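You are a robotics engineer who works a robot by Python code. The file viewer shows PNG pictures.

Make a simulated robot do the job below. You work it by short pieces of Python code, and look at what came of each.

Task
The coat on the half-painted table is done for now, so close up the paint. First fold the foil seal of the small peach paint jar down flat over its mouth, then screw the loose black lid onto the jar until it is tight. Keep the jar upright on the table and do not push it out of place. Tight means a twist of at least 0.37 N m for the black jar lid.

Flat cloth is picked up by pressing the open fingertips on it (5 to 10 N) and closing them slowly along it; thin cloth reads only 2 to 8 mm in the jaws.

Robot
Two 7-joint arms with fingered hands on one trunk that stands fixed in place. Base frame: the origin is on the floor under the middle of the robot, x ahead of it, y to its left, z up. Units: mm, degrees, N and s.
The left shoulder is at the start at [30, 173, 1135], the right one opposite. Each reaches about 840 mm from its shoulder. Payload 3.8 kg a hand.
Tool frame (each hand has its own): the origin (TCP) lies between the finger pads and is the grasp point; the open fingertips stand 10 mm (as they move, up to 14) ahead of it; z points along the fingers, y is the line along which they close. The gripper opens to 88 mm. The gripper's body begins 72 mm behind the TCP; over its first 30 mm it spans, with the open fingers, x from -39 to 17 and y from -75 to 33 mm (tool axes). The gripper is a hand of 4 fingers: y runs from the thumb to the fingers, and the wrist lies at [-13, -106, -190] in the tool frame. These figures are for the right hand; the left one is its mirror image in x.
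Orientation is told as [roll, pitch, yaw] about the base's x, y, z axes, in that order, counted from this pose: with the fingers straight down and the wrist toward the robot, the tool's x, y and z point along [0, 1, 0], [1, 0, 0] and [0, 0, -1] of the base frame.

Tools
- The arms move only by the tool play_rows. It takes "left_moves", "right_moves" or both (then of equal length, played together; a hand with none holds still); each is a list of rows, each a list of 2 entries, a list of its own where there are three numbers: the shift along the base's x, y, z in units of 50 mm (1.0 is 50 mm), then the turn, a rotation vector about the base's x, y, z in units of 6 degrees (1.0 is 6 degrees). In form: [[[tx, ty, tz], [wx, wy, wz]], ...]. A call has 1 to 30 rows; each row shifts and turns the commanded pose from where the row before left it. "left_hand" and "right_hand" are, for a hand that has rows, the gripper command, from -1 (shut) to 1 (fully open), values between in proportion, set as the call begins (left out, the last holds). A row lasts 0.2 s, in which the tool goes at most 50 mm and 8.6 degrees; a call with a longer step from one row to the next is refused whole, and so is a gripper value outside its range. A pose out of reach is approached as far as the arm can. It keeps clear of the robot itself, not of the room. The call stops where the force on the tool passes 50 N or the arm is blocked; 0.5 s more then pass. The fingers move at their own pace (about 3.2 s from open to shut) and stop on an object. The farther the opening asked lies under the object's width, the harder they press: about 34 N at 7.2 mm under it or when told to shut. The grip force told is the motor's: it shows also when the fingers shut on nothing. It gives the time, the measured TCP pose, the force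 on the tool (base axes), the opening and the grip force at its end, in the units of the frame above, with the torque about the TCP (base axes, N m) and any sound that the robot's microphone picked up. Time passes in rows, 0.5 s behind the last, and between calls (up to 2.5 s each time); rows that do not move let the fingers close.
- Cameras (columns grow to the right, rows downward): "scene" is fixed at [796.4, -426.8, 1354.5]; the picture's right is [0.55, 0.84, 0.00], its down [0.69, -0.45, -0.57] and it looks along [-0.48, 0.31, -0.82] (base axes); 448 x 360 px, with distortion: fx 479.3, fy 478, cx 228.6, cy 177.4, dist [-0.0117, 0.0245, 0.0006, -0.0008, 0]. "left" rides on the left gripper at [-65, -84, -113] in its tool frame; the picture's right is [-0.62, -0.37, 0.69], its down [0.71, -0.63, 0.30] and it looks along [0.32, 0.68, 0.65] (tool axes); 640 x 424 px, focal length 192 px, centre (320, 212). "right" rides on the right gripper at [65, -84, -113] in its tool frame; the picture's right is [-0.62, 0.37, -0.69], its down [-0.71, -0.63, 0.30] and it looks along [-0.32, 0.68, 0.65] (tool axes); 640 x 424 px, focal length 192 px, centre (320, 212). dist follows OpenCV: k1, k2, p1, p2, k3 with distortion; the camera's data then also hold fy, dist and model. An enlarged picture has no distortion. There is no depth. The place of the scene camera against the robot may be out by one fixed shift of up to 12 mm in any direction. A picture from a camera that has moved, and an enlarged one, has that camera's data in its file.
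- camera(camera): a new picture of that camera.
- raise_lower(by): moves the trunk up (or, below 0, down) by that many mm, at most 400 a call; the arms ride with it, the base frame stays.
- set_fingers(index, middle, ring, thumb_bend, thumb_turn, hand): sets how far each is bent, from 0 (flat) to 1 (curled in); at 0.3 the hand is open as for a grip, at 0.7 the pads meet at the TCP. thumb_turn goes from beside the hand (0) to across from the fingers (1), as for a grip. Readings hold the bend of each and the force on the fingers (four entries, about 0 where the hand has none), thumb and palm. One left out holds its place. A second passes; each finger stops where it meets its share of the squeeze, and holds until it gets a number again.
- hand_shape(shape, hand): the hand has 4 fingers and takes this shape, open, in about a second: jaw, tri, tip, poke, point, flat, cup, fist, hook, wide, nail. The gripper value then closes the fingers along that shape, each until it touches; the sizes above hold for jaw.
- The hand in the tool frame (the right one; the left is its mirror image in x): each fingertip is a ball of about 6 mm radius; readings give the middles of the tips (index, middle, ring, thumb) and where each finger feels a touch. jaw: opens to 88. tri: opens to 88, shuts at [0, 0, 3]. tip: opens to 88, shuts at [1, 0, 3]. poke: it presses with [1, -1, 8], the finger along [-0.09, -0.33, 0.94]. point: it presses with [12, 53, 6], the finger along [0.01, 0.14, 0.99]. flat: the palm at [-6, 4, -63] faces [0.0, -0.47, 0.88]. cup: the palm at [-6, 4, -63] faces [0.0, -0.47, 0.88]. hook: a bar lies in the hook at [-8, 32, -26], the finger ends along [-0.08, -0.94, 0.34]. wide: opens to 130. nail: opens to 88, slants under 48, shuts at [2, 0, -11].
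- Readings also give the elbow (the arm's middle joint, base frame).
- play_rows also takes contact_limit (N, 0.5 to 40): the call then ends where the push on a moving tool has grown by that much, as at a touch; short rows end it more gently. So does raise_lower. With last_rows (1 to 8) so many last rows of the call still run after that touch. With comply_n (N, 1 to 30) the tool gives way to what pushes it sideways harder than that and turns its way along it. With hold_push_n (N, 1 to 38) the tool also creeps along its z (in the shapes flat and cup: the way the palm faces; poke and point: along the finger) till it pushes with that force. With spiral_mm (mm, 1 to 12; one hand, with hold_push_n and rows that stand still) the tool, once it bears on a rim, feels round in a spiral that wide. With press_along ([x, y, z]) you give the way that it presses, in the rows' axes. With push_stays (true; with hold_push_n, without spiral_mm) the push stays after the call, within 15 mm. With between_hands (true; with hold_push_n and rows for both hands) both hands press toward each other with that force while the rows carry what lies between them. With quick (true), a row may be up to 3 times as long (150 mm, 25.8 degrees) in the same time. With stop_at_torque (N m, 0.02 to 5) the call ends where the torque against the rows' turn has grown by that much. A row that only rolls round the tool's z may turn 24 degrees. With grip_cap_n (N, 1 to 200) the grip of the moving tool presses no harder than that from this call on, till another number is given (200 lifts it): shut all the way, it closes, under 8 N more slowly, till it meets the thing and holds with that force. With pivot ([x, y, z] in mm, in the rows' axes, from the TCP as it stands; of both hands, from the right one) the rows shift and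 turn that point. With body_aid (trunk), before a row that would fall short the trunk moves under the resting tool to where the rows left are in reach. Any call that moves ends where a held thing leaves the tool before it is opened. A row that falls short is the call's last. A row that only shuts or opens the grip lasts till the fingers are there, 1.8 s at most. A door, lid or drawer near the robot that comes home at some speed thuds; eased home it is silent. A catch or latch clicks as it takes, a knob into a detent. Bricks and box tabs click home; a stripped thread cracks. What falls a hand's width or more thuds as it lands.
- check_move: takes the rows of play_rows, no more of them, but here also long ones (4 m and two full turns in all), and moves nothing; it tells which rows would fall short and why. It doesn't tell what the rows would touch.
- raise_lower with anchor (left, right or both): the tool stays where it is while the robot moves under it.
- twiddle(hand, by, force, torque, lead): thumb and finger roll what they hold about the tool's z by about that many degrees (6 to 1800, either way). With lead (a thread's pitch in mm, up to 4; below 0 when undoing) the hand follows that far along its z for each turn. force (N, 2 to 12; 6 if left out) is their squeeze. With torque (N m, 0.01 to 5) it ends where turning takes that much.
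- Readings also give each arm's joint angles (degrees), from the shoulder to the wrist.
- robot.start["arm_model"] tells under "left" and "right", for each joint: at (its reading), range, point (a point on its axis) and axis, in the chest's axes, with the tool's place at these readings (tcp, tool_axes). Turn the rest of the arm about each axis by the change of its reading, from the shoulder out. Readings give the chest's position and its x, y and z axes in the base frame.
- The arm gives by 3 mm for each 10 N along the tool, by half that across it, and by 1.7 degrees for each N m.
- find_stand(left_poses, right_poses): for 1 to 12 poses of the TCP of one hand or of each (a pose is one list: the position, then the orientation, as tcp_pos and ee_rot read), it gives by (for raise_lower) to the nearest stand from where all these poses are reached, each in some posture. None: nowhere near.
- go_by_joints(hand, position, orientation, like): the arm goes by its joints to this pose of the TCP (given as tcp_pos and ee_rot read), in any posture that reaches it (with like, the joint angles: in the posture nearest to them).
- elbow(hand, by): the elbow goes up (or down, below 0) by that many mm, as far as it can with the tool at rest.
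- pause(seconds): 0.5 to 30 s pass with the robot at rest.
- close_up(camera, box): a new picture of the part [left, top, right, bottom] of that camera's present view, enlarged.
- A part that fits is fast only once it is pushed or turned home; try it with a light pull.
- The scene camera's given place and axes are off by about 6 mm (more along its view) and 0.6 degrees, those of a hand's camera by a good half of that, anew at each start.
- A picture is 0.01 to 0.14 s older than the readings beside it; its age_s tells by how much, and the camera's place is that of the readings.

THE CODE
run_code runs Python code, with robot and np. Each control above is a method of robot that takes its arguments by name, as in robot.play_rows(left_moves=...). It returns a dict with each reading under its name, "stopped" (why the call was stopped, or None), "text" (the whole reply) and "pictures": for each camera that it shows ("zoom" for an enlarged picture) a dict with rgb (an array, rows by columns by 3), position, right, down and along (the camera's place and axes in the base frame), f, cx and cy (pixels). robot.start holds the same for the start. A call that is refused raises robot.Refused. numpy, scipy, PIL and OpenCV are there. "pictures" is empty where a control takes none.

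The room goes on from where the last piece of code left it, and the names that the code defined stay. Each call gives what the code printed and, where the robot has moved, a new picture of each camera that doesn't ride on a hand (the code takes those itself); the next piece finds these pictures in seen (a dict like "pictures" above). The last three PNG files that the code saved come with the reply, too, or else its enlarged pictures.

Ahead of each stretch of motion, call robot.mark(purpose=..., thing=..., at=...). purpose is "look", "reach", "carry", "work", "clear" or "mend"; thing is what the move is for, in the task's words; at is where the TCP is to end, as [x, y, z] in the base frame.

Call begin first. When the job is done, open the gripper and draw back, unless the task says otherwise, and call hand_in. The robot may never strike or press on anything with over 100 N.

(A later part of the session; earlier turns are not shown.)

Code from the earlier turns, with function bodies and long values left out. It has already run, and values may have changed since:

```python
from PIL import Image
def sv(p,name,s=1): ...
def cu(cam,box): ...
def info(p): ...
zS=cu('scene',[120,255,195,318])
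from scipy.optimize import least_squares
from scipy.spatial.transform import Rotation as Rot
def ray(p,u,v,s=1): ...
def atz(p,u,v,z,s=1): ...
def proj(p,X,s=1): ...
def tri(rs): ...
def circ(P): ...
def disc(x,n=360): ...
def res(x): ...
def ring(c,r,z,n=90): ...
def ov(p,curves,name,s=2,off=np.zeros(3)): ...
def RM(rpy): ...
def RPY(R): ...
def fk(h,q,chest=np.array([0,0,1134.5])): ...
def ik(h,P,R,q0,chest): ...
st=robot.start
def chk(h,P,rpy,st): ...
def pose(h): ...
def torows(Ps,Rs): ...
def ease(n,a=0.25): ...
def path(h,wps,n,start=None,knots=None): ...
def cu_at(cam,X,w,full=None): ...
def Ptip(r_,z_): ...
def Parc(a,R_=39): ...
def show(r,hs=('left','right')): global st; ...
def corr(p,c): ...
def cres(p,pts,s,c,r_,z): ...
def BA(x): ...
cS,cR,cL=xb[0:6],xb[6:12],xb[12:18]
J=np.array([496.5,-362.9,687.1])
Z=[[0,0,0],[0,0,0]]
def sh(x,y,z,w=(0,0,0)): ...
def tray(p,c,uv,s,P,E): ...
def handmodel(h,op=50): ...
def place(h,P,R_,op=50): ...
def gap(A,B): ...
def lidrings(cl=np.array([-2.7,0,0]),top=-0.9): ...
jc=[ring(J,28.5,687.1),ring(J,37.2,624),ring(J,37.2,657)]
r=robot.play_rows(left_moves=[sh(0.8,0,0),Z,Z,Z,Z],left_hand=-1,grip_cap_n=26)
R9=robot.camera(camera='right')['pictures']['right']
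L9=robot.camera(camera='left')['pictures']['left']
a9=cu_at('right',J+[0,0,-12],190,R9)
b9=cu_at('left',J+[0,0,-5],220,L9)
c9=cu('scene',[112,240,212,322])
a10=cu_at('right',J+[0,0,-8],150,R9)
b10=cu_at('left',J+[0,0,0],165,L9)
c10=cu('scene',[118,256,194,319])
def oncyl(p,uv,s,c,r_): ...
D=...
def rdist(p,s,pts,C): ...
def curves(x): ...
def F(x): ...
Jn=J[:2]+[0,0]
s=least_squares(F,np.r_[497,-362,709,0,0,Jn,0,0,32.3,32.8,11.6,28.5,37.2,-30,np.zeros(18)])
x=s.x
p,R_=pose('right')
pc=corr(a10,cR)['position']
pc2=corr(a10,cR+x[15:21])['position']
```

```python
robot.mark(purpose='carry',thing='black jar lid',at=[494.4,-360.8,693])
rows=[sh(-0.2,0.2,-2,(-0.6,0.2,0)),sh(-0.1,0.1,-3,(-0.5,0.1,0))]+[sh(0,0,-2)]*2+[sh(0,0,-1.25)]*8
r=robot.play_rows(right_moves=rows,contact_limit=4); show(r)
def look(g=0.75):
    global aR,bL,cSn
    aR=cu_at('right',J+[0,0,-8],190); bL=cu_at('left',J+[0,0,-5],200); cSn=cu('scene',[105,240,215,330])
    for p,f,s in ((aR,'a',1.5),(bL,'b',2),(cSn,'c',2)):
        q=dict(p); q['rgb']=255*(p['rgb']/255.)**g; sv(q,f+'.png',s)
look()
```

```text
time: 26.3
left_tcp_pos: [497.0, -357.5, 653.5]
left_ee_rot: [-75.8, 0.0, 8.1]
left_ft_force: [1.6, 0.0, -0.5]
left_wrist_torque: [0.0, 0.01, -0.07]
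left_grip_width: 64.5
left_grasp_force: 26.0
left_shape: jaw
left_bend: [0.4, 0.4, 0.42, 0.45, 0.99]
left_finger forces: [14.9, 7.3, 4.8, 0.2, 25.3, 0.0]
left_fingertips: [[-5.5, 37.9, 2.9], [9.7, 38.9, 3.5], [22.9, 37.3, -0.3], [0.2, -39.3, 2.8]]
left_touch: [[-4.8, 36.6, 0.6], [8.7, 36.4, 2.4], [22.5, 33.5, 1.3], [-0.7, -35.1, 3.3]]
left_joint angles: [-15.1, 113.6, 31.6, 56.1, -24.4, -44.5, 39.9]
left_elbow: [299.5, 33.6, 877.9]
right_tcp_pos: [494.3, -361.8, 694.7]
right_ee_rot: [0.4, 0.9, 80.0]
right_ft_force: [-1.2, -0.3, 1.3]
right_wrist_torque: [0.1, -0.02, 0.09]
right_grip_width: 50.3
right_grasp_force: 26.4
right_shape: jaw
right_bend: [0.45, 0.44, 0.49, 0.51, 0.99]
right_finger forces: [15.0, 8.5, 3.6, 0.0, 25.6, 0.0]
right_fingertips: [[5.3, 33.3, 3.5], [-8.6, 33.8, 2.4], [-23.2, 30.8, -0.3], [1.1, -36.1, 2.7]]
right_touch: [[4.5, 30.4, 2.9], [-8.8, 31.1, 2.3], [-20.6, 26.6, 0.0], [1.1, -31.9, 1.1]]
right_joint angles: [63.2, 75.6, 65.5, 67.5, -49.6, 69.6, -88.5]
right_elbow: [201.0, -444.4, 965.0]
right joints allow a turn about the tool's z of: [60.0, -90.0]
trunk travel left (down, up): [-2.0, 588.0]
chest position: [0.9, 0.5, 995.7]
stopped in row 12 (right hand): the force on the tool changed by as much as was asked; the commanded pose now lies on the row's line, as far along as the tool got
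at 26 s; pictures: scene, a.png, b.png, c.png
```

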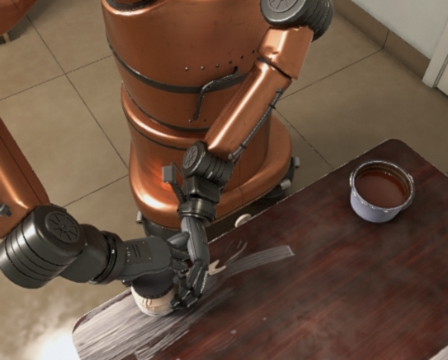

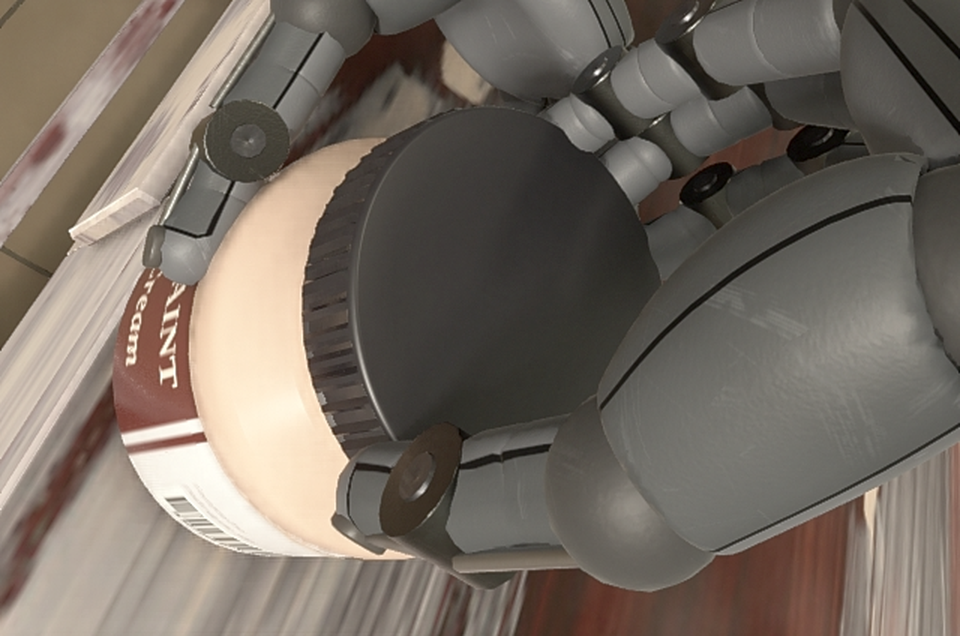

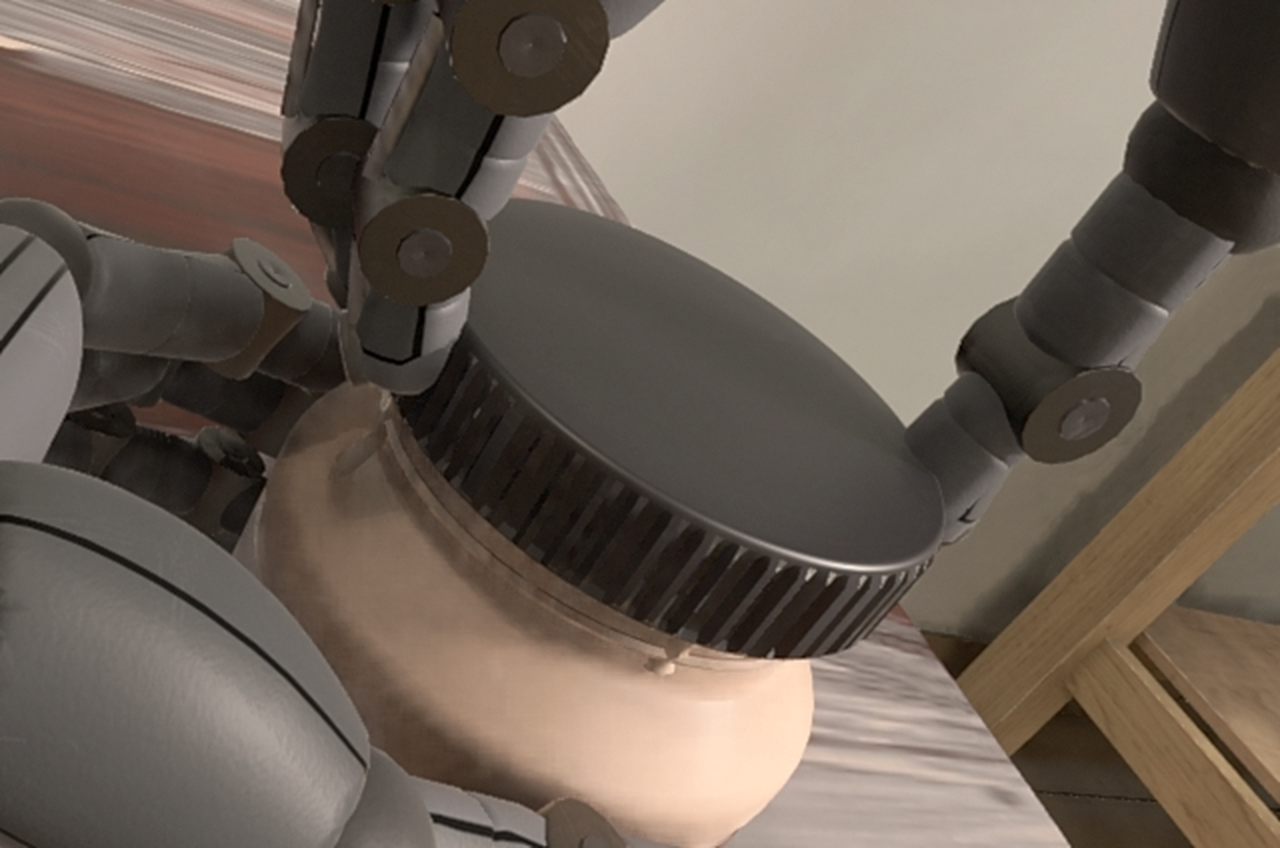

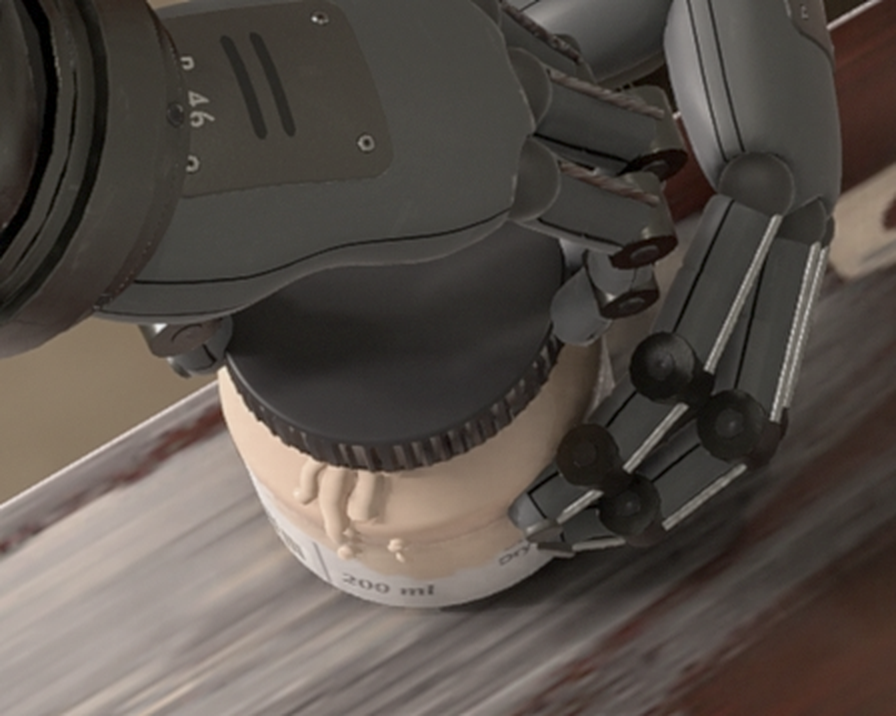

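```python
print(robot.check_move(right_moves=[sh(0,0,-0.3,(0,0,-20))]*18)['text'])
robot.mark(purpose='work',thing='black jar lid',at=[498,-362,690])
r=robot.play_rows(right_moves=[sh(0,0,0,(0,0,-4))]+[sh(0,0,0,(0,0,-8.3))]*11,pivot=[2.9,-1.3,0],hold_push_n=5,stop_at_torque=0.3); show(r)
look()
```

```text
every row is in reach
right fingertips at the last pose, as now bent (base frame): [[495.0, -328.0, 685.0], [509.0, -330.0, 685.0], [522.0, -336.0, 688.0], [487.0, -397.0, 687.0]]
time: 29.2
left_tcp_pos: [496.8, -357.9, 653.4]
left_ee_rot: [-75.8, 0.0, 8.1]
left_ft_force: [1.5, -1.6, 0.4]
left_wrist_torque: [0.07, 0.0, -0.05]
left_grip_width: 65.7
left_grasp_force: 26.4
left_shape: jaw
left_bend: [0.4, 0.4, 0.42, 0.45, 0.99]
left_finger forces: [14.7, 6.9, 4.5, 0.0, 24.3, 0.1]
left_fingertips: [[-5.5, 37.9, 2.9], [9.7, 38.9, 3.5], [22.9, 37.3, -0.3], [0.2, -39.3, 2.8]]
left_touch: [[-4.5, 35.9, 0.8], [8.7, 35.6, 2.7], [22.7, 34.4, 1.0], [-0.1, -35.9, 2.7]]
left_joint angles: [-15.2, 113.7, 31.6, 56.0, -24.4, -44.4, 39.9]
left_elbow: [300.5, 32.1, 879.6]
right_tcp_pos: [498.3, -360.1, 692.1]
right_ee_rot: [0.3, 0.6, -15.2]
right_ft_force: [-1.6, 1.2, 4.8]
right_wrist_torque: [-0.03, -0.04, 0.06]
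right_grip_width: 52.3
right_grasp_force: 26.5
right_shape: jaw
right_bend: [0.45, 0.45, 0.49, 0.5, 1.0]
right_finger forces: [14.0, 8.0, 3.4, 0.0, 25.3, 0.0]
right_fingertips: [[4.0, 33.3, 3.0], [-8.6, 33.8, 2.4], [-23.2, 30.8, -0.3], [-0.4, -35.8, 1.7]]
right_touch: [[4.1, 30.1, 3.8], [-8.8, 31.6, 1.7], [-21.3, 26.1, 0.1], [0.1, -33.1, 0.6]]
right_joint angles: [11.4, 47.0, -22.2, 108.9, -15.8, -19.0, 5.3]
right_elbow: [280.2, -298.9, 1156.9]
right joints allow a turn about the tool's z of: [180.0, -20.0]
trunk travel left (down, up): [-2.0, 588.0]
chest position: [0.7, 0.6, 995.8]
at 29 s; pictures: scene, a.png, b.png, c.png
```

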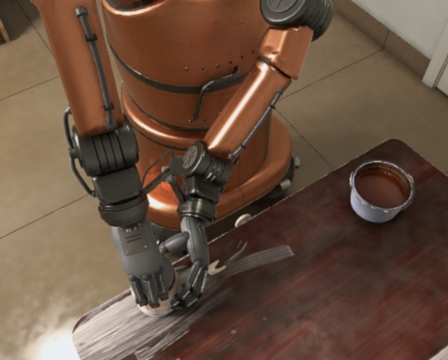

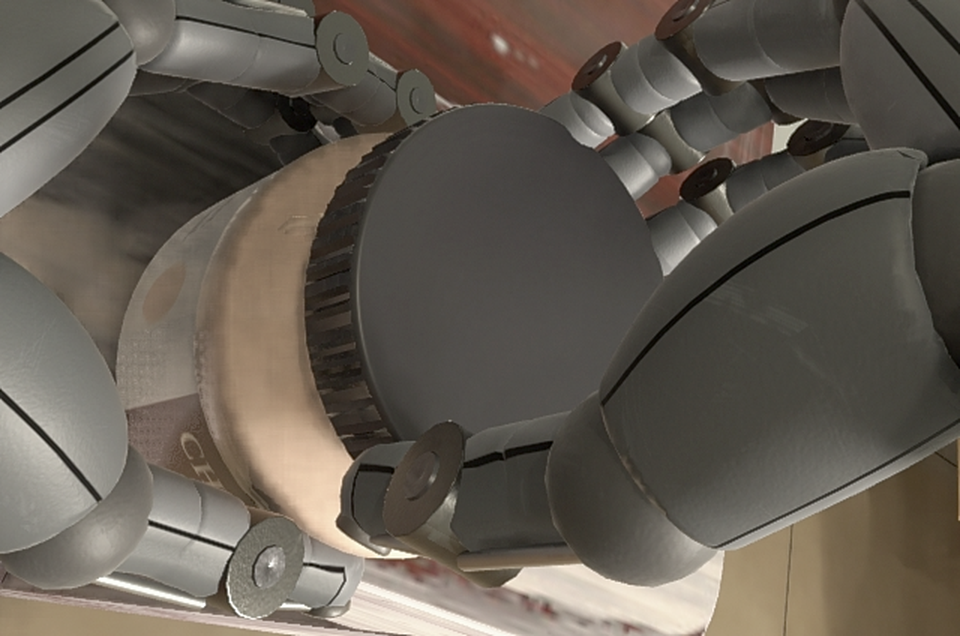

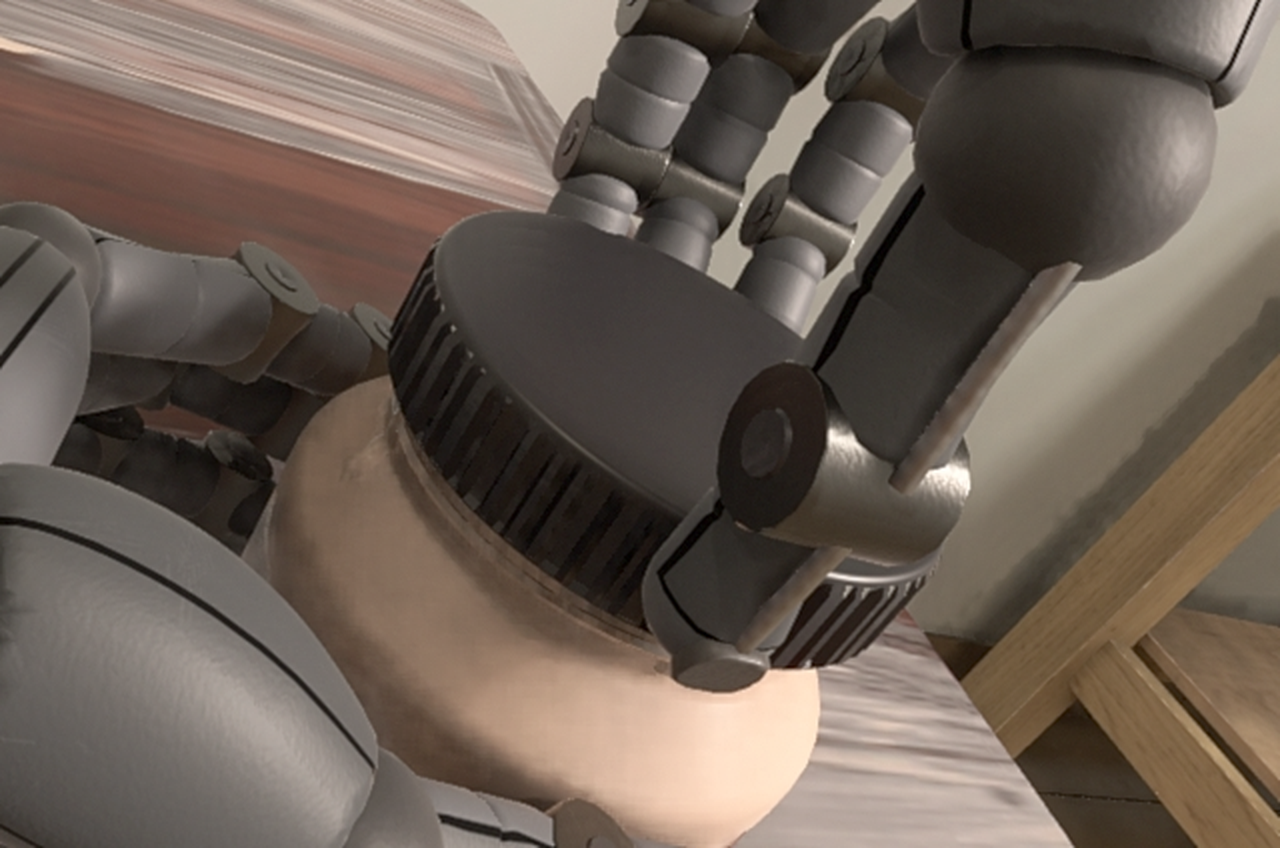

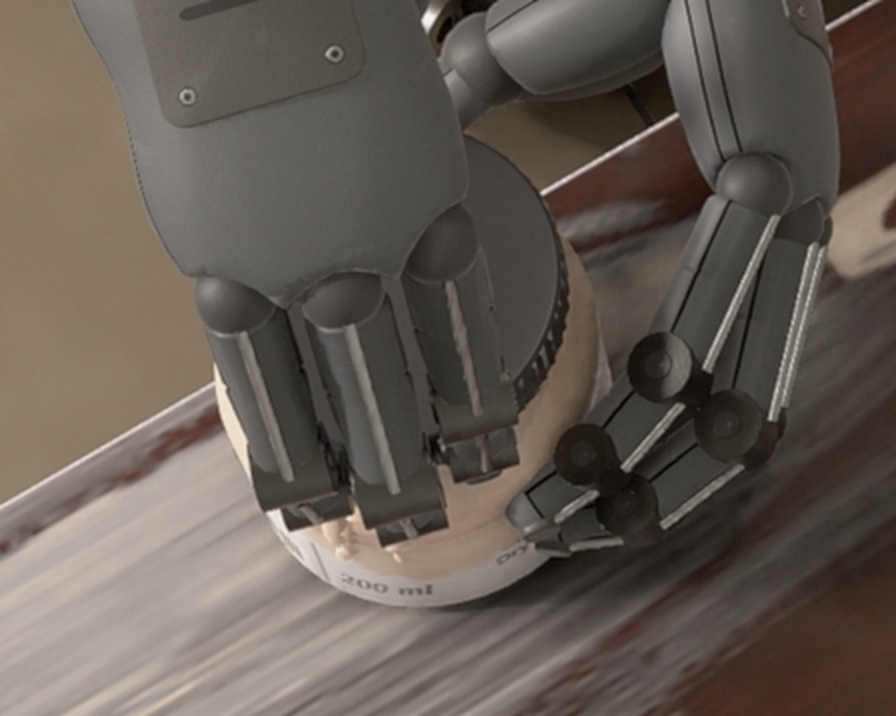

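```python
pl,rl=pose('left'); pr,rr=pose('right')
A=place('left',pl,rl,39)
print([(y,round(gap(A,place('right',np.r_[J[:2],689]-RM([0,0,y])@[-3.2,-1,0],RM([0,0,y]),36)))) for y in range(-15,-300,-15)])
print(robot.check_move(right_moves=[sh(0,0,-0.1,(0,0,-10))]*30)['text'])
def seg(a,b,n=15): return np.linspace(a,b,n)
ql=np.array(st['left_joint angles'],float); pL=fk('left',ql,np.array(st['chest position']))[2]
Larm=np.r_[seg(pL[1],pL[3]),seg(pL[3],pL[5])]
q=np.array(st['right_joint angles'],float)
for y in range(-25,-300,-10):
    q,e=ik('right',np.r_[J[:2],690],RM([0,0,y]),q,np.array(st['chest position'])); pR=fk('right',q,np.array(st['chest position']))[2]
    Rarm=np.r_[seg(pR[1],pR[3]),seg(pR[3],pR[5])]
    print(y,q.round(),round(e,1),pR[3].round(),round(np.linalg.norm(Larm[:,None]-Rarm[None],axis=2).min()))
```

```text
[(-15, 16), (-30, 15), (-45, 15), (-60, 16), (-75, 20), (-90, 17), (-105, 12), (-120, 9), (-135, 11), (-150, 14), (-165, 16), (-180, 14), (-195, 12), (-210, 11), (-225, 13), (-240, 13), (-255, 11), (-270, 9), (-285, 9)]
every row is in reach
right fingertips at the last pose, as now bent (base frame): [[518.0, -334.0, 685.0], [529.0, -343.0, 684.0], [536.0, -355.0, 687.0], [473.0, -386.0, 687.0]]
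-25 [  4.  50. -29. 110.  -3. -21.   7.] 0.0 [ 295. -270. 1156.] 241
-35 [ -3.  53. -35. 110.   9. -20.  10.] 0.0 [ 307. -237. 1154.] 231
-45 [-10.  58. -42. 109.  21. -16.  14.] 0.0 [ 316. -200. 1147.] 224
-55 [-17.  63. -50. 107.  31.  -9.  19.] 0.0 [ 324. -158. 1133.] 219
-65 [-23.  72. -58. 104.  39.   0.  28.] 0.0 [ 329. -113. 1108.] 218
-75 [-27.  80. -67. 101.  43.  12.  39.] 0.0 [ 330.  -76. 1076.] 220
-85 [-29.  87. -73.  96.  44.  24.  51.] 0.0 [ 329.  -57. 1047.] 191
-95 [-29.  91. -77.  91.  43.  35.  63.] 0.0 [ 330.  -51. 1024.] 170
-105 [-27.  94. -81.  86.  42.  45.  73.] 0.0 [ 332.  -54. 1008.] 159
-115 [-25.  96. -83.  80.  42.  54.  83.] 0.0 [336. -65. 997.] 157
-125 [-22.  96. -85.  74.  41.  63.  93.] 0.0 [341. -80. 989.] 161
-135 [-18.  96. -86.  68.  41.  72. 102.] 0.0 [346. -99. 983.] 169
-145 [-14.  96. -86.  61.  42.  80. 111.] 0.0 [ 350. -121.  978.] 179
-155 [-10.  95. -86.  54.  44.  87. 120.] 0.0 [ 353. -145.  973.] 191
-165 [ -5.  94. -86.  48.  46.  94. 130.] 0.0 [ 354. -170.  969.] 203
-175 [ -0.  93. -85.  41.  48. 100. 140.] 0.0 [ 352. -196.  964.] 215
-185 [  4.  92. -83.  34.  51. 105. 151.] 0.0 [ 349. -222.  959.] 227
-195 [  9.  92. -81.  29.  55. 108. 161.] 0.0 [ 344. -245.  954.] 238
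-205 [ 12.  94. -93.  25.  72. 113. 170.] 0.0 [ 338. -260.  944.] 240
-215 [   7.   96. -100.   39.   81.  113.  170.] 10.3 [ 345. -235.  946.] 226
-225 [   4.   97. -101.   51.   86.  113.  170.] 25.2 [ 348. -214.  947.] 214
-235 [   1.   97. -101.   61.   90.  113.  170.] 43.1 [ 350. -200.  950.] 208
-245 [ -1.  95. -96.  71.  90. 110. 170.] 62.5 [ 353. -192.  965.] 213
-255 [ -3.  91. -90.  79.  90. 105. 170.] 82.0 [ 354. -191.  985.] 227
-265 [ -3.  85. -82.  88.  90.  97. 170.] 100.2 [ 353. -198. 1014.] 249
-275 [ -2.  75. -70.  96.  90.  85. 170.] 115.1 [ 346. -219. 1055.] 283
-285 [  5.  61. -50. 103.  90.  63. 170.] 123.1 [ 320. -270. 1106.] 292
-295 [ 30.  47.  -9. 108.  90.  27. 170.] 118.3 [ 253. -367. 1130.] 259
at 29 s; pictures: scene
```

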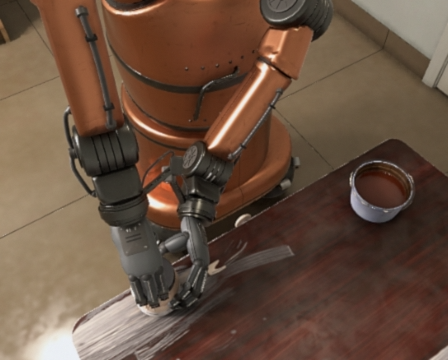

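```python
pr,rr=pose('right'); cl=np.array([-3.1,-0.8,0]); pv=rr@cl; pv[2]=0
r=robot.play_rows(right_moves=[sh(-0.3,0.3,0,(0,0,-4))]+[sh(0,0,0,(0,0,-8.3))]*16,pivot=pv.tolist(),hold_push_n=5,stop_at_torque=0.18); show(r)
look()
```

```text
time: 33.0
left_tcp_pos: [496.7, -357.6, 653.4]
left_ee_rot: [-75.8, -0.1, 8.1]
left_ft_force: [0.8, -1.9, -0.7]
left_wrist_torque: [0.09, -0.05, -0.05]
left_grip_width: 65.7
left_grasp_force: 26.1
left_shape: jaw
left_bend: [0.41, 0.4, 0.42, 0.45, 0.99]
left_finger forces: [14.2, 6.8, 4.4, 0.0, 25.3, 0.0]
left_fingertips: [[-5.3, 37.4, 3.8], [9.7, 38.9, 3.5], [22.9, 37.3, -0.3], [0.2, -39.3, 2.8]]
left_touch: [[-5.3, 35.2, 0.8], [8.9, 36.1, 2.2], [22.8, 33.7, 0.3], [0.6, -36.2, 3.6]]
left_joint angles: [-15.2, 113.7, 31.5, 56.1, -24.5, -44.5, 39.8]
left_elbow: [300.5, 32.1, 879.6]
right_tcp_pos: [497.0, -366.2, 691.6]
right_ee_rot: [0.8, 0.8, -152.0]
right_ft_force: [-0.2, 0.3, 3.3]
right_wrist_torque: [-0.07, 0.15, 0.05]
right_grip_width: 49.6
right_grasp_force: 26.1
right_shape: jaw
right_bend: [0.45, 0.45, 0.49, 0.51, 1.0]
right_finger forces: [14.3, 8.9, 4.2, 0.1, 26.4, 0.1]
right_fingertips: [[4.0, 33.3, 3.0], [-8.6, 33.8, 2.4], [-23.0, 29.5, 0.6], [-0.4, -35.8, 1.7]]
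right_touch: [[4.1, 30.1, 1.8], [-8.1, 31.1, 2.9], [-21.1, 27.2, 0.0], [-0.1, -33.1, 0.2]]
right_joint angles: [-11.3, 95.8, -87.9, 57.4, 44.8, 84.5, 116.4]
right_elbow: [350.5, -134.0, 971.1]
right joints allow a turn about the tool's z of: [50.0, -160.0]
trunk travel left (down, up): [-2.0, 588.0]
chest position: [0.9, 0.6, 995.8]
at 33 s; pictures: scene, a.png, b.png, c.png
```

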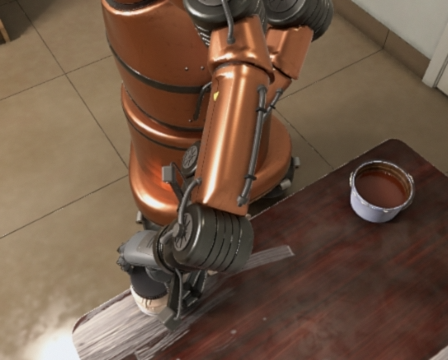

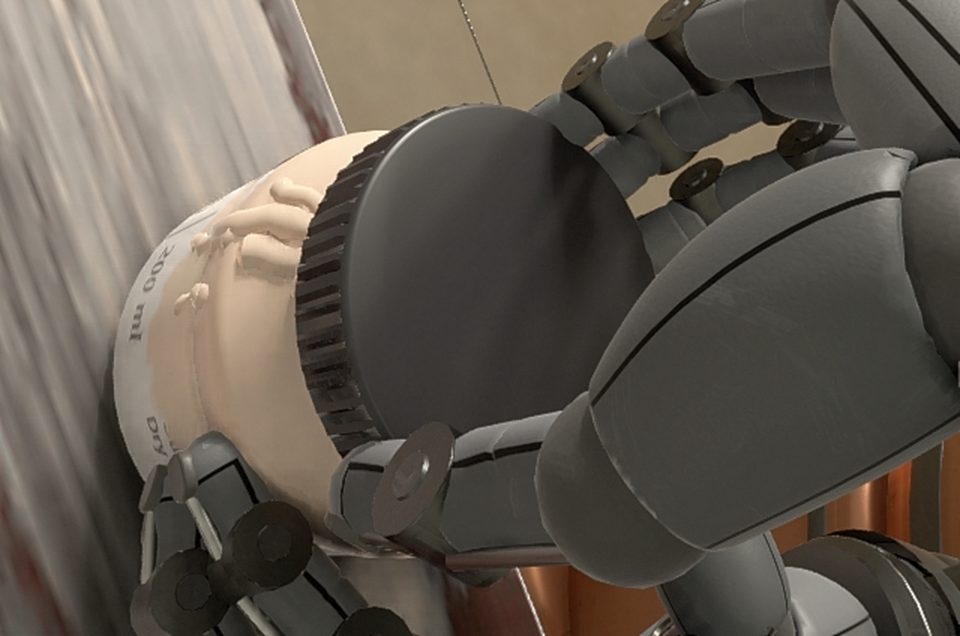

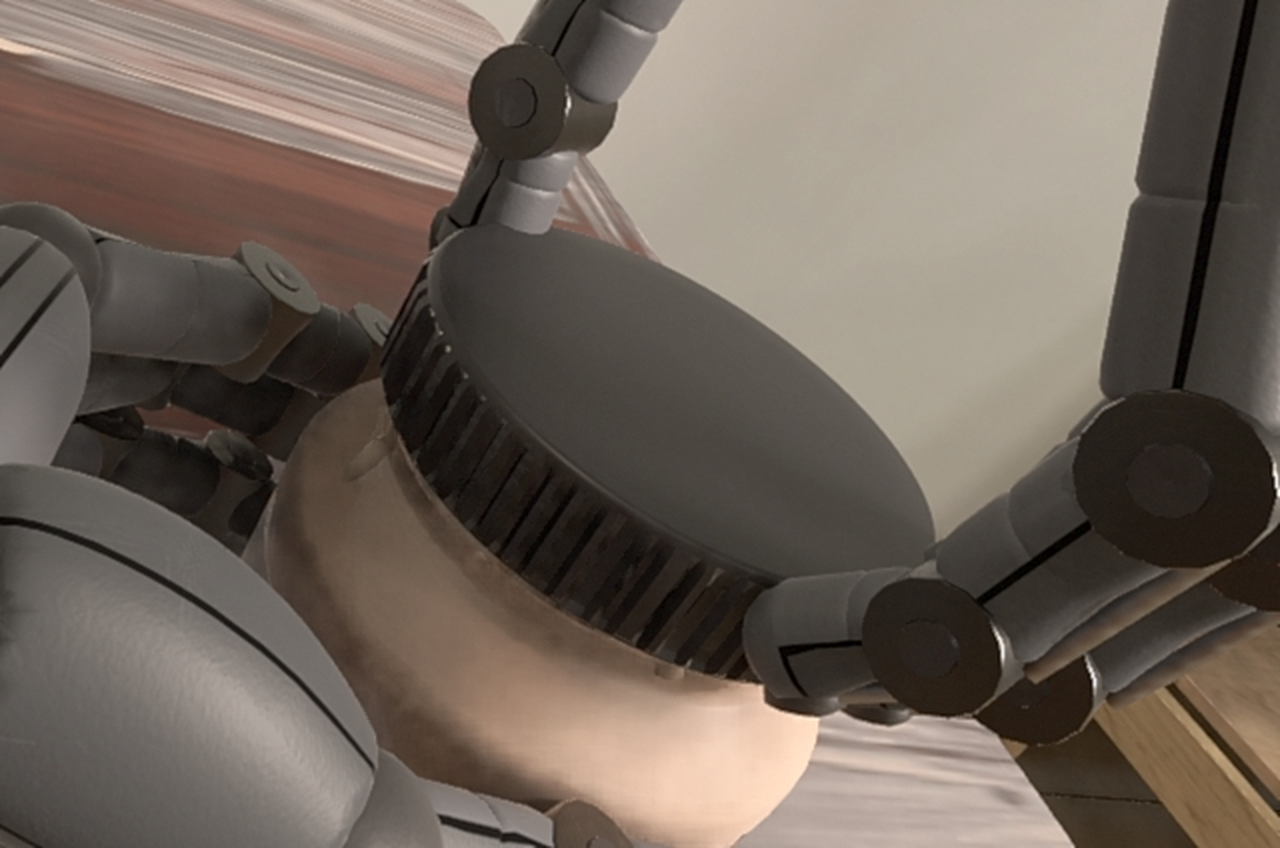

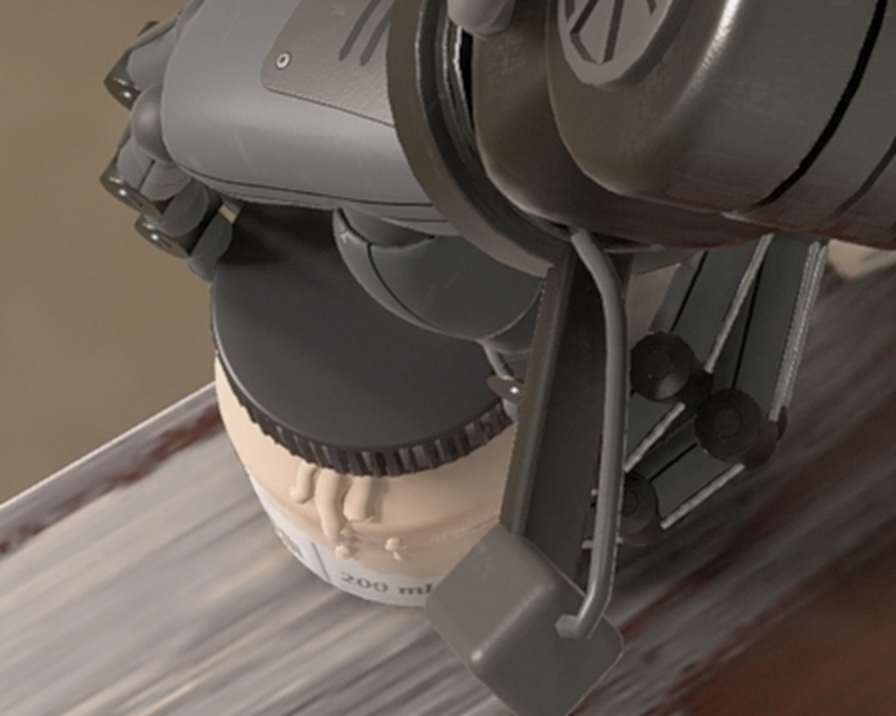

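```python
pr,rr=pose('right'); pv=rr@cl; pv[2]=0
rows=[sh(0,0,0,(0,0,-5.4))]*8
print(robot.check_move(right_moves=rows)['text'])
r=robot.play_rows(right_moves=rows,pivot=pv.tolist(),hold_push_n=4,stop_at_torque=0.2); show(r)
look()
```

```text
every row is in reach
right fingertips at the last pose, as now bent (base frame): [[464.0, -362.0, 685.0], [467.0, -348.0, 685.0], [475.0, -336.0, 688.0], [532.0, -375.0, 687.0]]
time: 35.0
left_tcp_pos: [496.6, -357.8, 653.4]
left_ee_rot: [-75.7, -0.3, 8.0]
left_ft_force: [-0.3, -0.3, 0.2]
left_wrist_torque: [0.07, -0.12, -0.06]
left_grip_width: 65.1
left_grasp_force: 25.4
left_shape: jaw
left_bend: [0.41, 0.4, 0.42, 0.45, 0.99]
left_finger forces: [14.0, 6.7, 4.7, 0.0, 25.2, 0.0]
left_fingertips: [[-5.5, 38.5, 2.8], [9.7, 38.9, 3.5], [22.9, 37.3, -0.3], [0.2, -39.3, 2.8]]
left_touch: [[-5.5, 35.1, 0.8], [10.0, 35.3, 3.5], [23.2, 33.7, 1.3], [-0.1, -35.8, 2.7]]
left_joint angles: [-15.2, 113.7, 31.5, 56.1, -24.5, -44.5, 39.8]
left_elbow: [300.5, 32.1, 879.6]
right_tcp_pos: [494.4, -366.2, 690.2]
right_ee_rot: [0.5, 0.6, 164.5]
right_ft_force: [0.4, 0.2, 2.9]
right_wrist_torque: [0.03, 0.11, 0.08]
right_grip_width: 50.1
right_grasp_force: 26.1
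right_shape: jaw
right_bend: [0.45, 0.45, 0.49, 0.5, 0.99]
right_finger forces: [14.3, 8.4, 3.4, 0.0, 25.3, 0.0]
right_fingertips: [[4.0, 33.3, 3.0], [-8.6, 33.8, 2.4], [-23.0, 29.5, 0.6], [0.9, -35.9, 2.6]]
right_touch: [[4.7, 30.0, 2.6], [-8.9, 30.7, 2.1], [-20.8, 25.8, 0.0], [0.3, -32.7, 0.8]]
right_joint angles: [6.8, 91.2, -81.6, 32.5, 54.5, 106.3, 159.9]
right_elbow: [347.6, -240.3, 958.9]
right joints allow a turn about the tool's z of: [10.0, -200.0]
trunk travel left (down, up): [-2.0, 588.0]
chest position: [1.0, 0.5, 995.8]
at 35 s; pictures: scene, a.png, b.png, c.png
```

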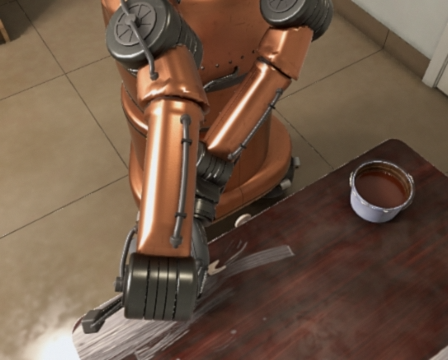

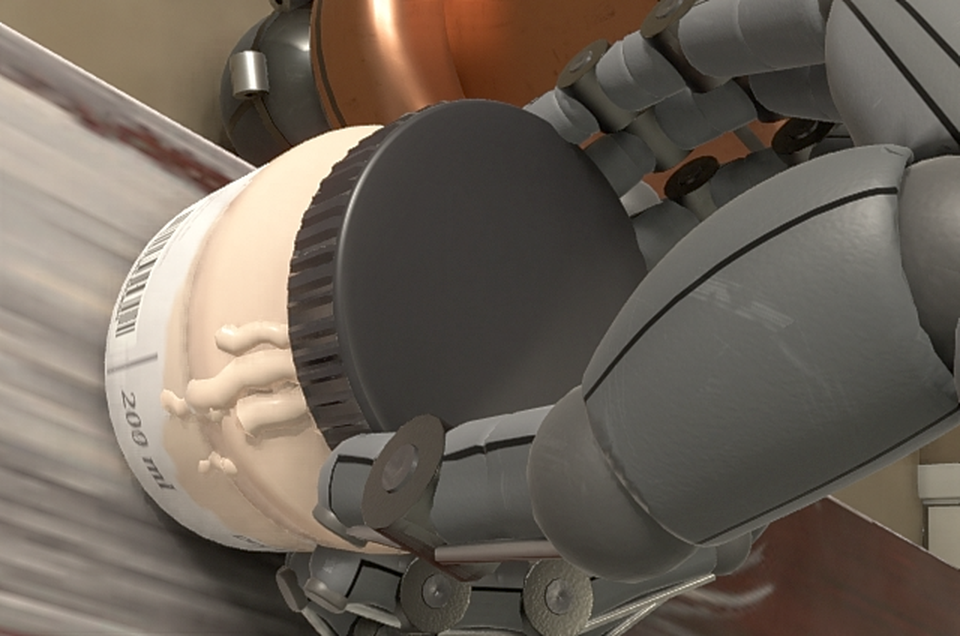

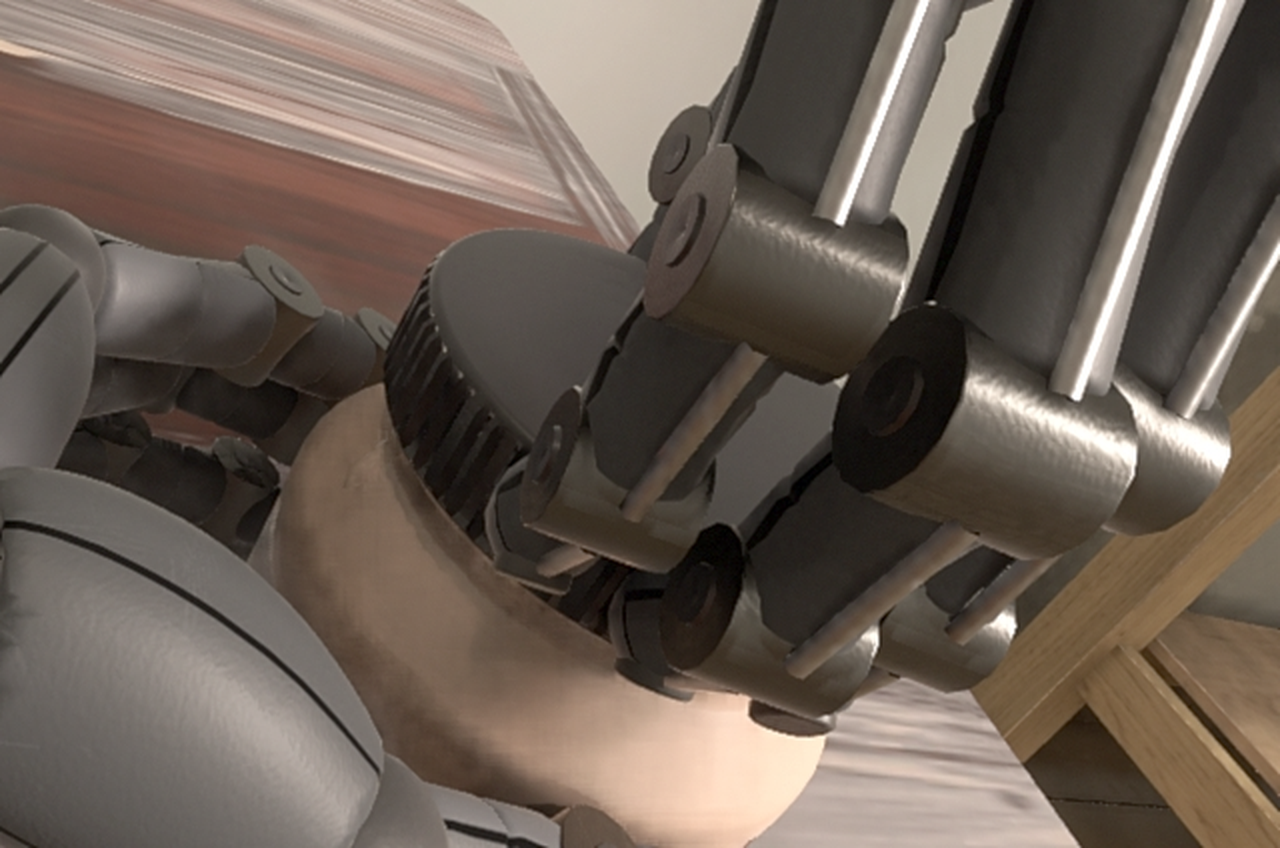

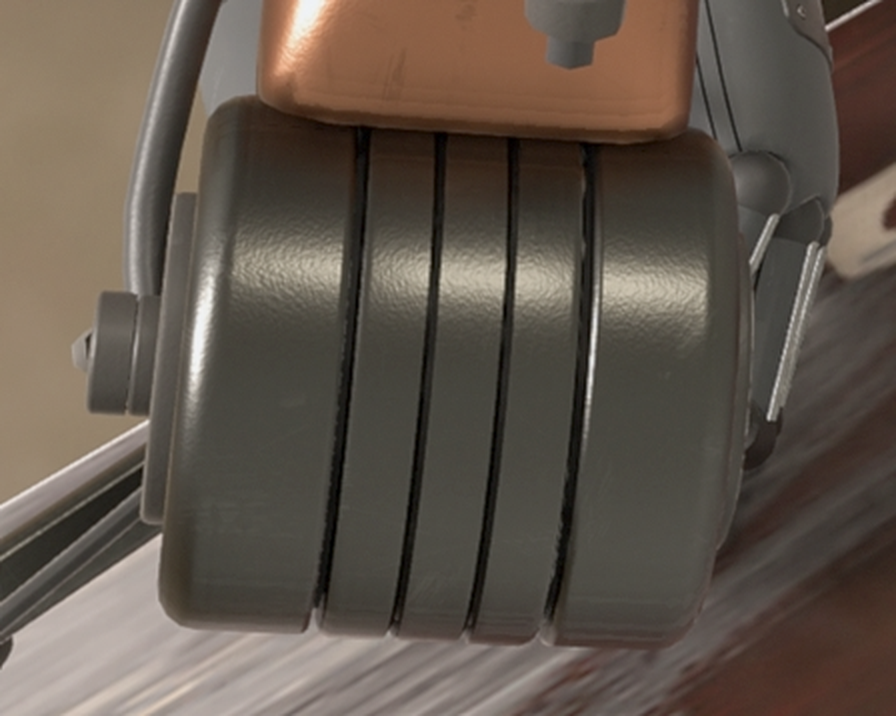

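```python
pl,rl=pose('left'); pr,rr=pose('right'); A=place('left',pl,rl,39)
g=[(y,round(gap(A,place('right',np.r_[J[:2],690]-RM([0,0,y])@cl,RM([0,0,y]),44)))) for y in range(-195,0,15)]; print(g)
assert min(b for a,b in g)>=3
JC=np.array([496.6,-362.7,0])
n=24; s_=ease(n,0.1); e0=np.array([0.5,0.6,-195.5]); e1=np.array([0,0,-20.])
Es=e0+np.outer(s_,e1-e0); cl1=np.array([-3,0,0])
c0=pr+rr@cl; c1=np.r_[JC[:2],688.6]
Ps=[c0+(c1-c0)*k-RM(e)@(cl+(cl1-cl)*k) for k,e in zip(s_,Es)]
rows=[sh(0,0,0.6),Z,Z]+torows(Ps,[RM(e) for e in Es]); print(max(np.linalg.norm(r_[1]) for r_ in rows)*6,c0)
print(robot.check_move(right_moves=rows)['text'])
robot.mark(purpose='reach',thing='black jar lid',at=Ps[-1].tolist())
r=robot.play_rows(right_moves=rows,right_hand=75/44-1); show(r)
look()
```

```text
[(-195, 11), (-180, 15), (-165, 18), (-150, 15), (-135, 9), (-120, 7), (-105, 8), (-90, 13), (-75, 15), (-60, 10), (-45, 11), (-30, 12), (-15, 17)]
7.953471618889797 [ 496.   -363.43  690.18]
every row is in reach
right fingertips at the last pose, as now bent (base frame): [[531.0, -366.0, 684.0], [527.0, -379.0, 684.0], [517.0, -391.0, 687.0], [464.0, -346.0, 684.0]]
time: 41.4
left_tcp_pos: [496.8, -357.6, 653.4]
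left_ee_rot: [-75.7, -0.2, 8.1]
left_ft_force: [-0.8, -0.7, 0.2]
left_wrist_torque: [0.02, -0.02, -0.01]
left_grip_width: 65.1
left_grasp_force: 25.9
left_shape: jaw
left_bend: [0.41, 0.4, 0.42, 0.45, 0.99]
left_finger forces: [14.2, 7.1, 4.1, 0.0, 24.7, 0.0]
left_fingertips: [[-5.5, 38.5, 2.8], [9.7, 38.9, 3.5], [22.9, 37.3, -0.3], [0.2, -39.3, 2.8]]
left_touch: [[-5.4, 35.8, 0.6], [8.5, 35.5, 2.9], [22.7, 34.1, 2.0], [-0.3, -37.0, 2.7]]
left_joint angles: [-15.2, 113.6, 31.6, 56.2, -24.3, -44.6, 39.7]
left_elbow: [300.8, 34.2, 877.7]
right_tcp_pos: [498.1, -358.3, 686.0]
right_ee_rot: [-0.4, 0.5, -19.9]
right_ft_force: [0.8, -0.1, -0.2]
right_wrist_torque: [0.0, -0.01, 0.05]
right_grip_width: 75.9
right_grasp_force: 0.1
right_shape: jaw
right_bend: [0.36, 0.36, 0.36, 0.35, 0.98]
right_finger forces: [0.0, 0.0, 0.0, 0.1, 0.0, 0.0]
right_fingertips: [[5.4, 43.4, 2.5], [-9.4, 44.7, 3.0], [-22.5, 43.4, 0.3], [1.1, -45.3, 3.3]]
right_joint angles: [4.3, 50.3, -29.6, 109.4, -12.3, -20.9, 11.5]
right_elbow: [296.0, -269.7, 1152.8]
right joints allow a turn about the tool's z of: [180.0, -30.0]
trunk travel left (down, up): [-2.0, 588.0]
chest position: [1.0, 0.4, 995.7]
at 41 s; pictures: scene, a.png, b.png, c.png
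```

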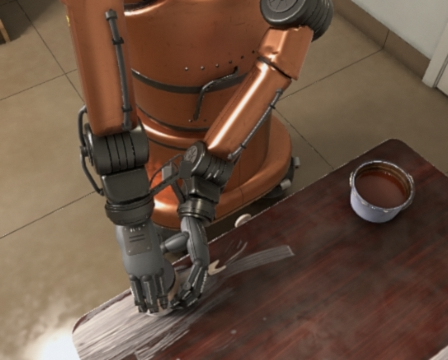

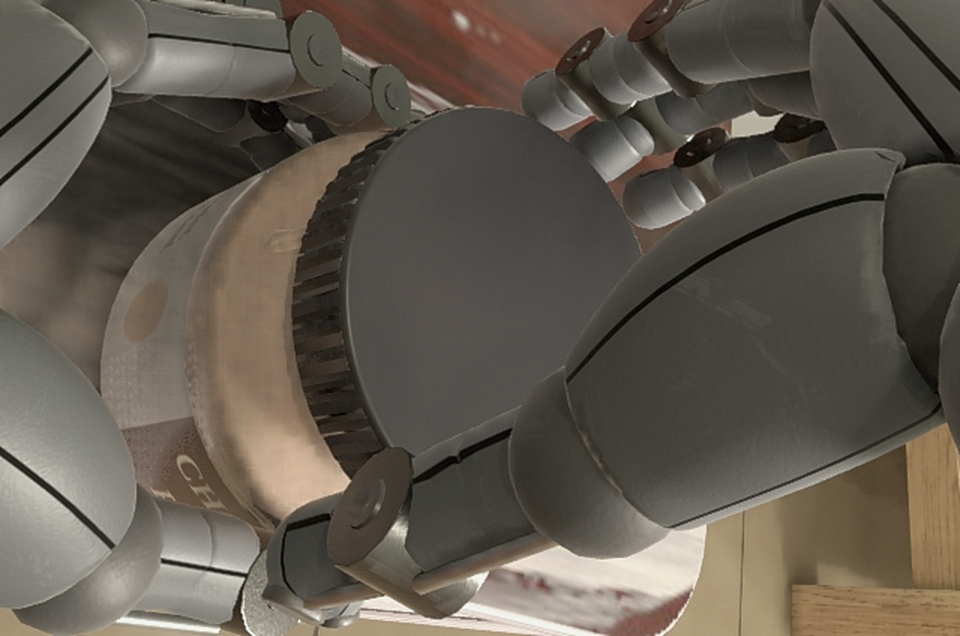

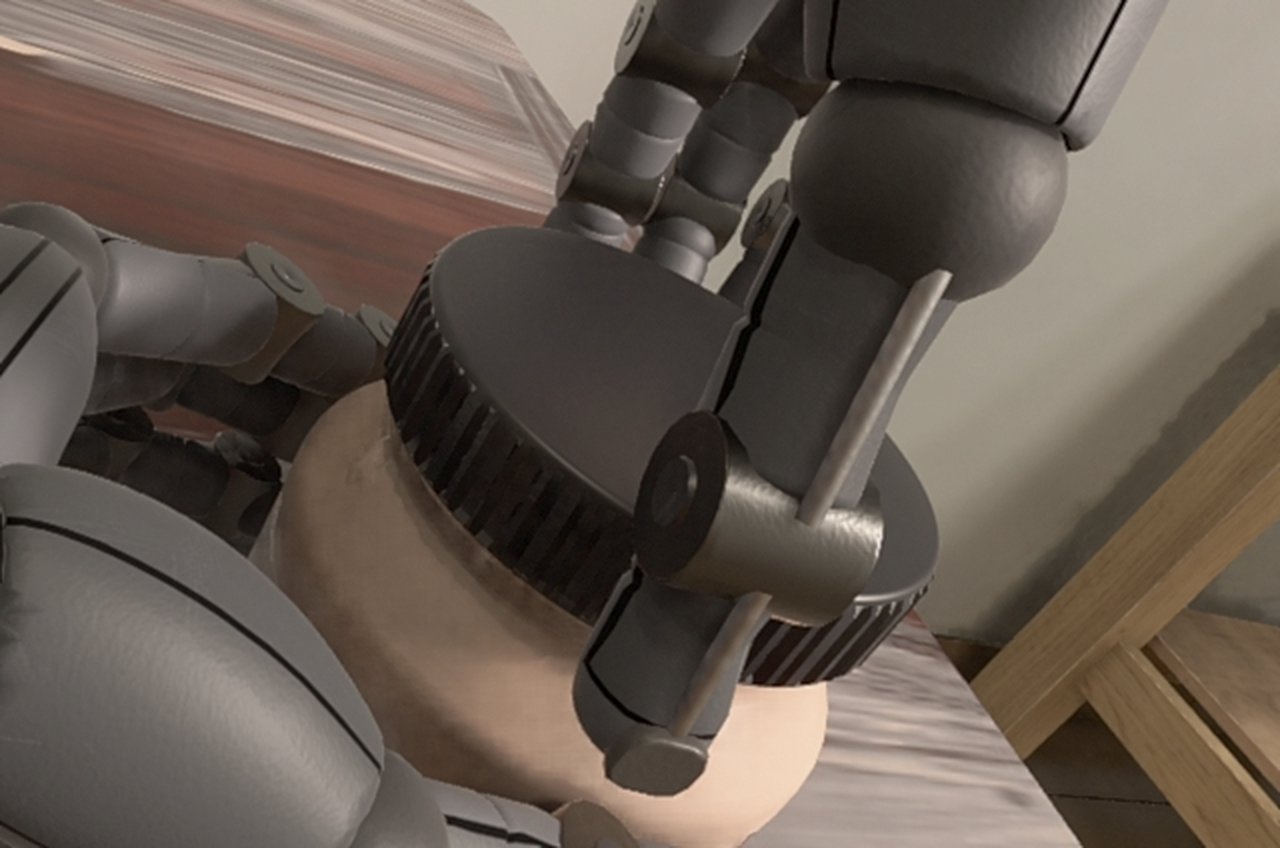

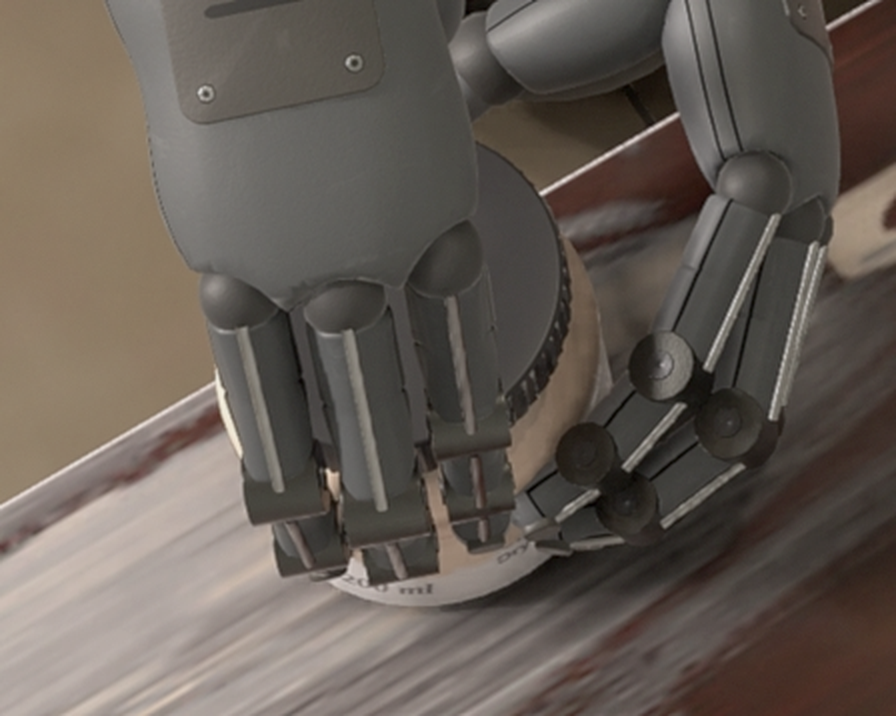

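```python
r=robot.play_rows(right_moves=[sh(-0.3,-1.0,1.6,(0.2,-0.5,0)),Z,Z,Z,Z],right_hand=-1,grip_cap_n=26); show(r)
pr,rr=pose('right'); print('lid in tool',rr.T@(np.r_[JC[:2],pr[2]]-pr))
```

```text
time: 42.8
left_tcp_pos: [497.3, -357.7, 653.5]
left_ee_rot: [-75.8, 0.0, 8.1]
left_ft_force: [0.4, -1.3, -0.7]
left_mean force: [0.12, -0.44, 0.66]
left_wrist_torque: [0.04, -0.05, -0.04]
left_grip_width: 65.1
left_grasp_force: 26.3
left_shape: jaw
left_bend: [0.41, 0.4, 0.42, 0.45, 0.99]
left_finger forces: [14.6, 7.4, 4.2, 0.0, 24.4, 0.0]
left_fingertips: [[-5.5, 38.5, 2.8], [9.7, 38.9, 3.5], [22.9, 37.3, -0.3], [0.2, -39.3, 2.8]]
left_touch: [[-5.4, 35.4, 1.4], [8.7, 34.8, 3.5], [23.1, 33.2, 1.8], [0.3, -36.2, 2.8]]
left_joint angles: [-15.2, 113.6, 31.6, 56.1, -24.3, -44.5, 39.8]
left_elbow: [295.7, 35.0, 878.3]
right_tcp_pos: [497.6, -360.1, 687.8]
right_ee_rot: [0.0, -0.1, -19.8]
right_ft_force: [-1.3, 0.6, 0.0]
right_mean force: [-0.18, 0.37, -0.17]
right_wrist_torque: [0.06, 0.06, 0.05]
right_grip_width: 58.6
right_grasp_force: 26.0
right_shape: jaw
right_bend: [0.44, 0.43, 0.48, 0.44, 0.99]
right_finger forces: [13.2, 7.6, 1.1, 0.0, 24.4, 0.1]
right_fingertips: [[5.7, 33.4, 2.5], [-10.0, 34.6, 2.4], [-22.7, 30.5, 0.5], [-0.6, -34.7, 3.0]]
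right_touch: [[5.8, 31.1, 2.8], [-9.8, 32.0, 2.9], [-21.0, 26.7, -0.5], [-0.3, -31.9, 1.2]]
right_joint angles: [5.1, 49.9, -29.2, 109.8, -12.9, -21.8, 11.5]
right_elbow: [293.2, -271.8, 1152.2]
right joints allow a turn about the tool's z of: [180.0, -30.0]
trunk travel left (down, up): [-2.0, 588.0]
chest position: [1.0, 0.5, 995.7]
lid in tool [-2.79 -0.06 -0.  ]
at 43 s; pictures: scene
```

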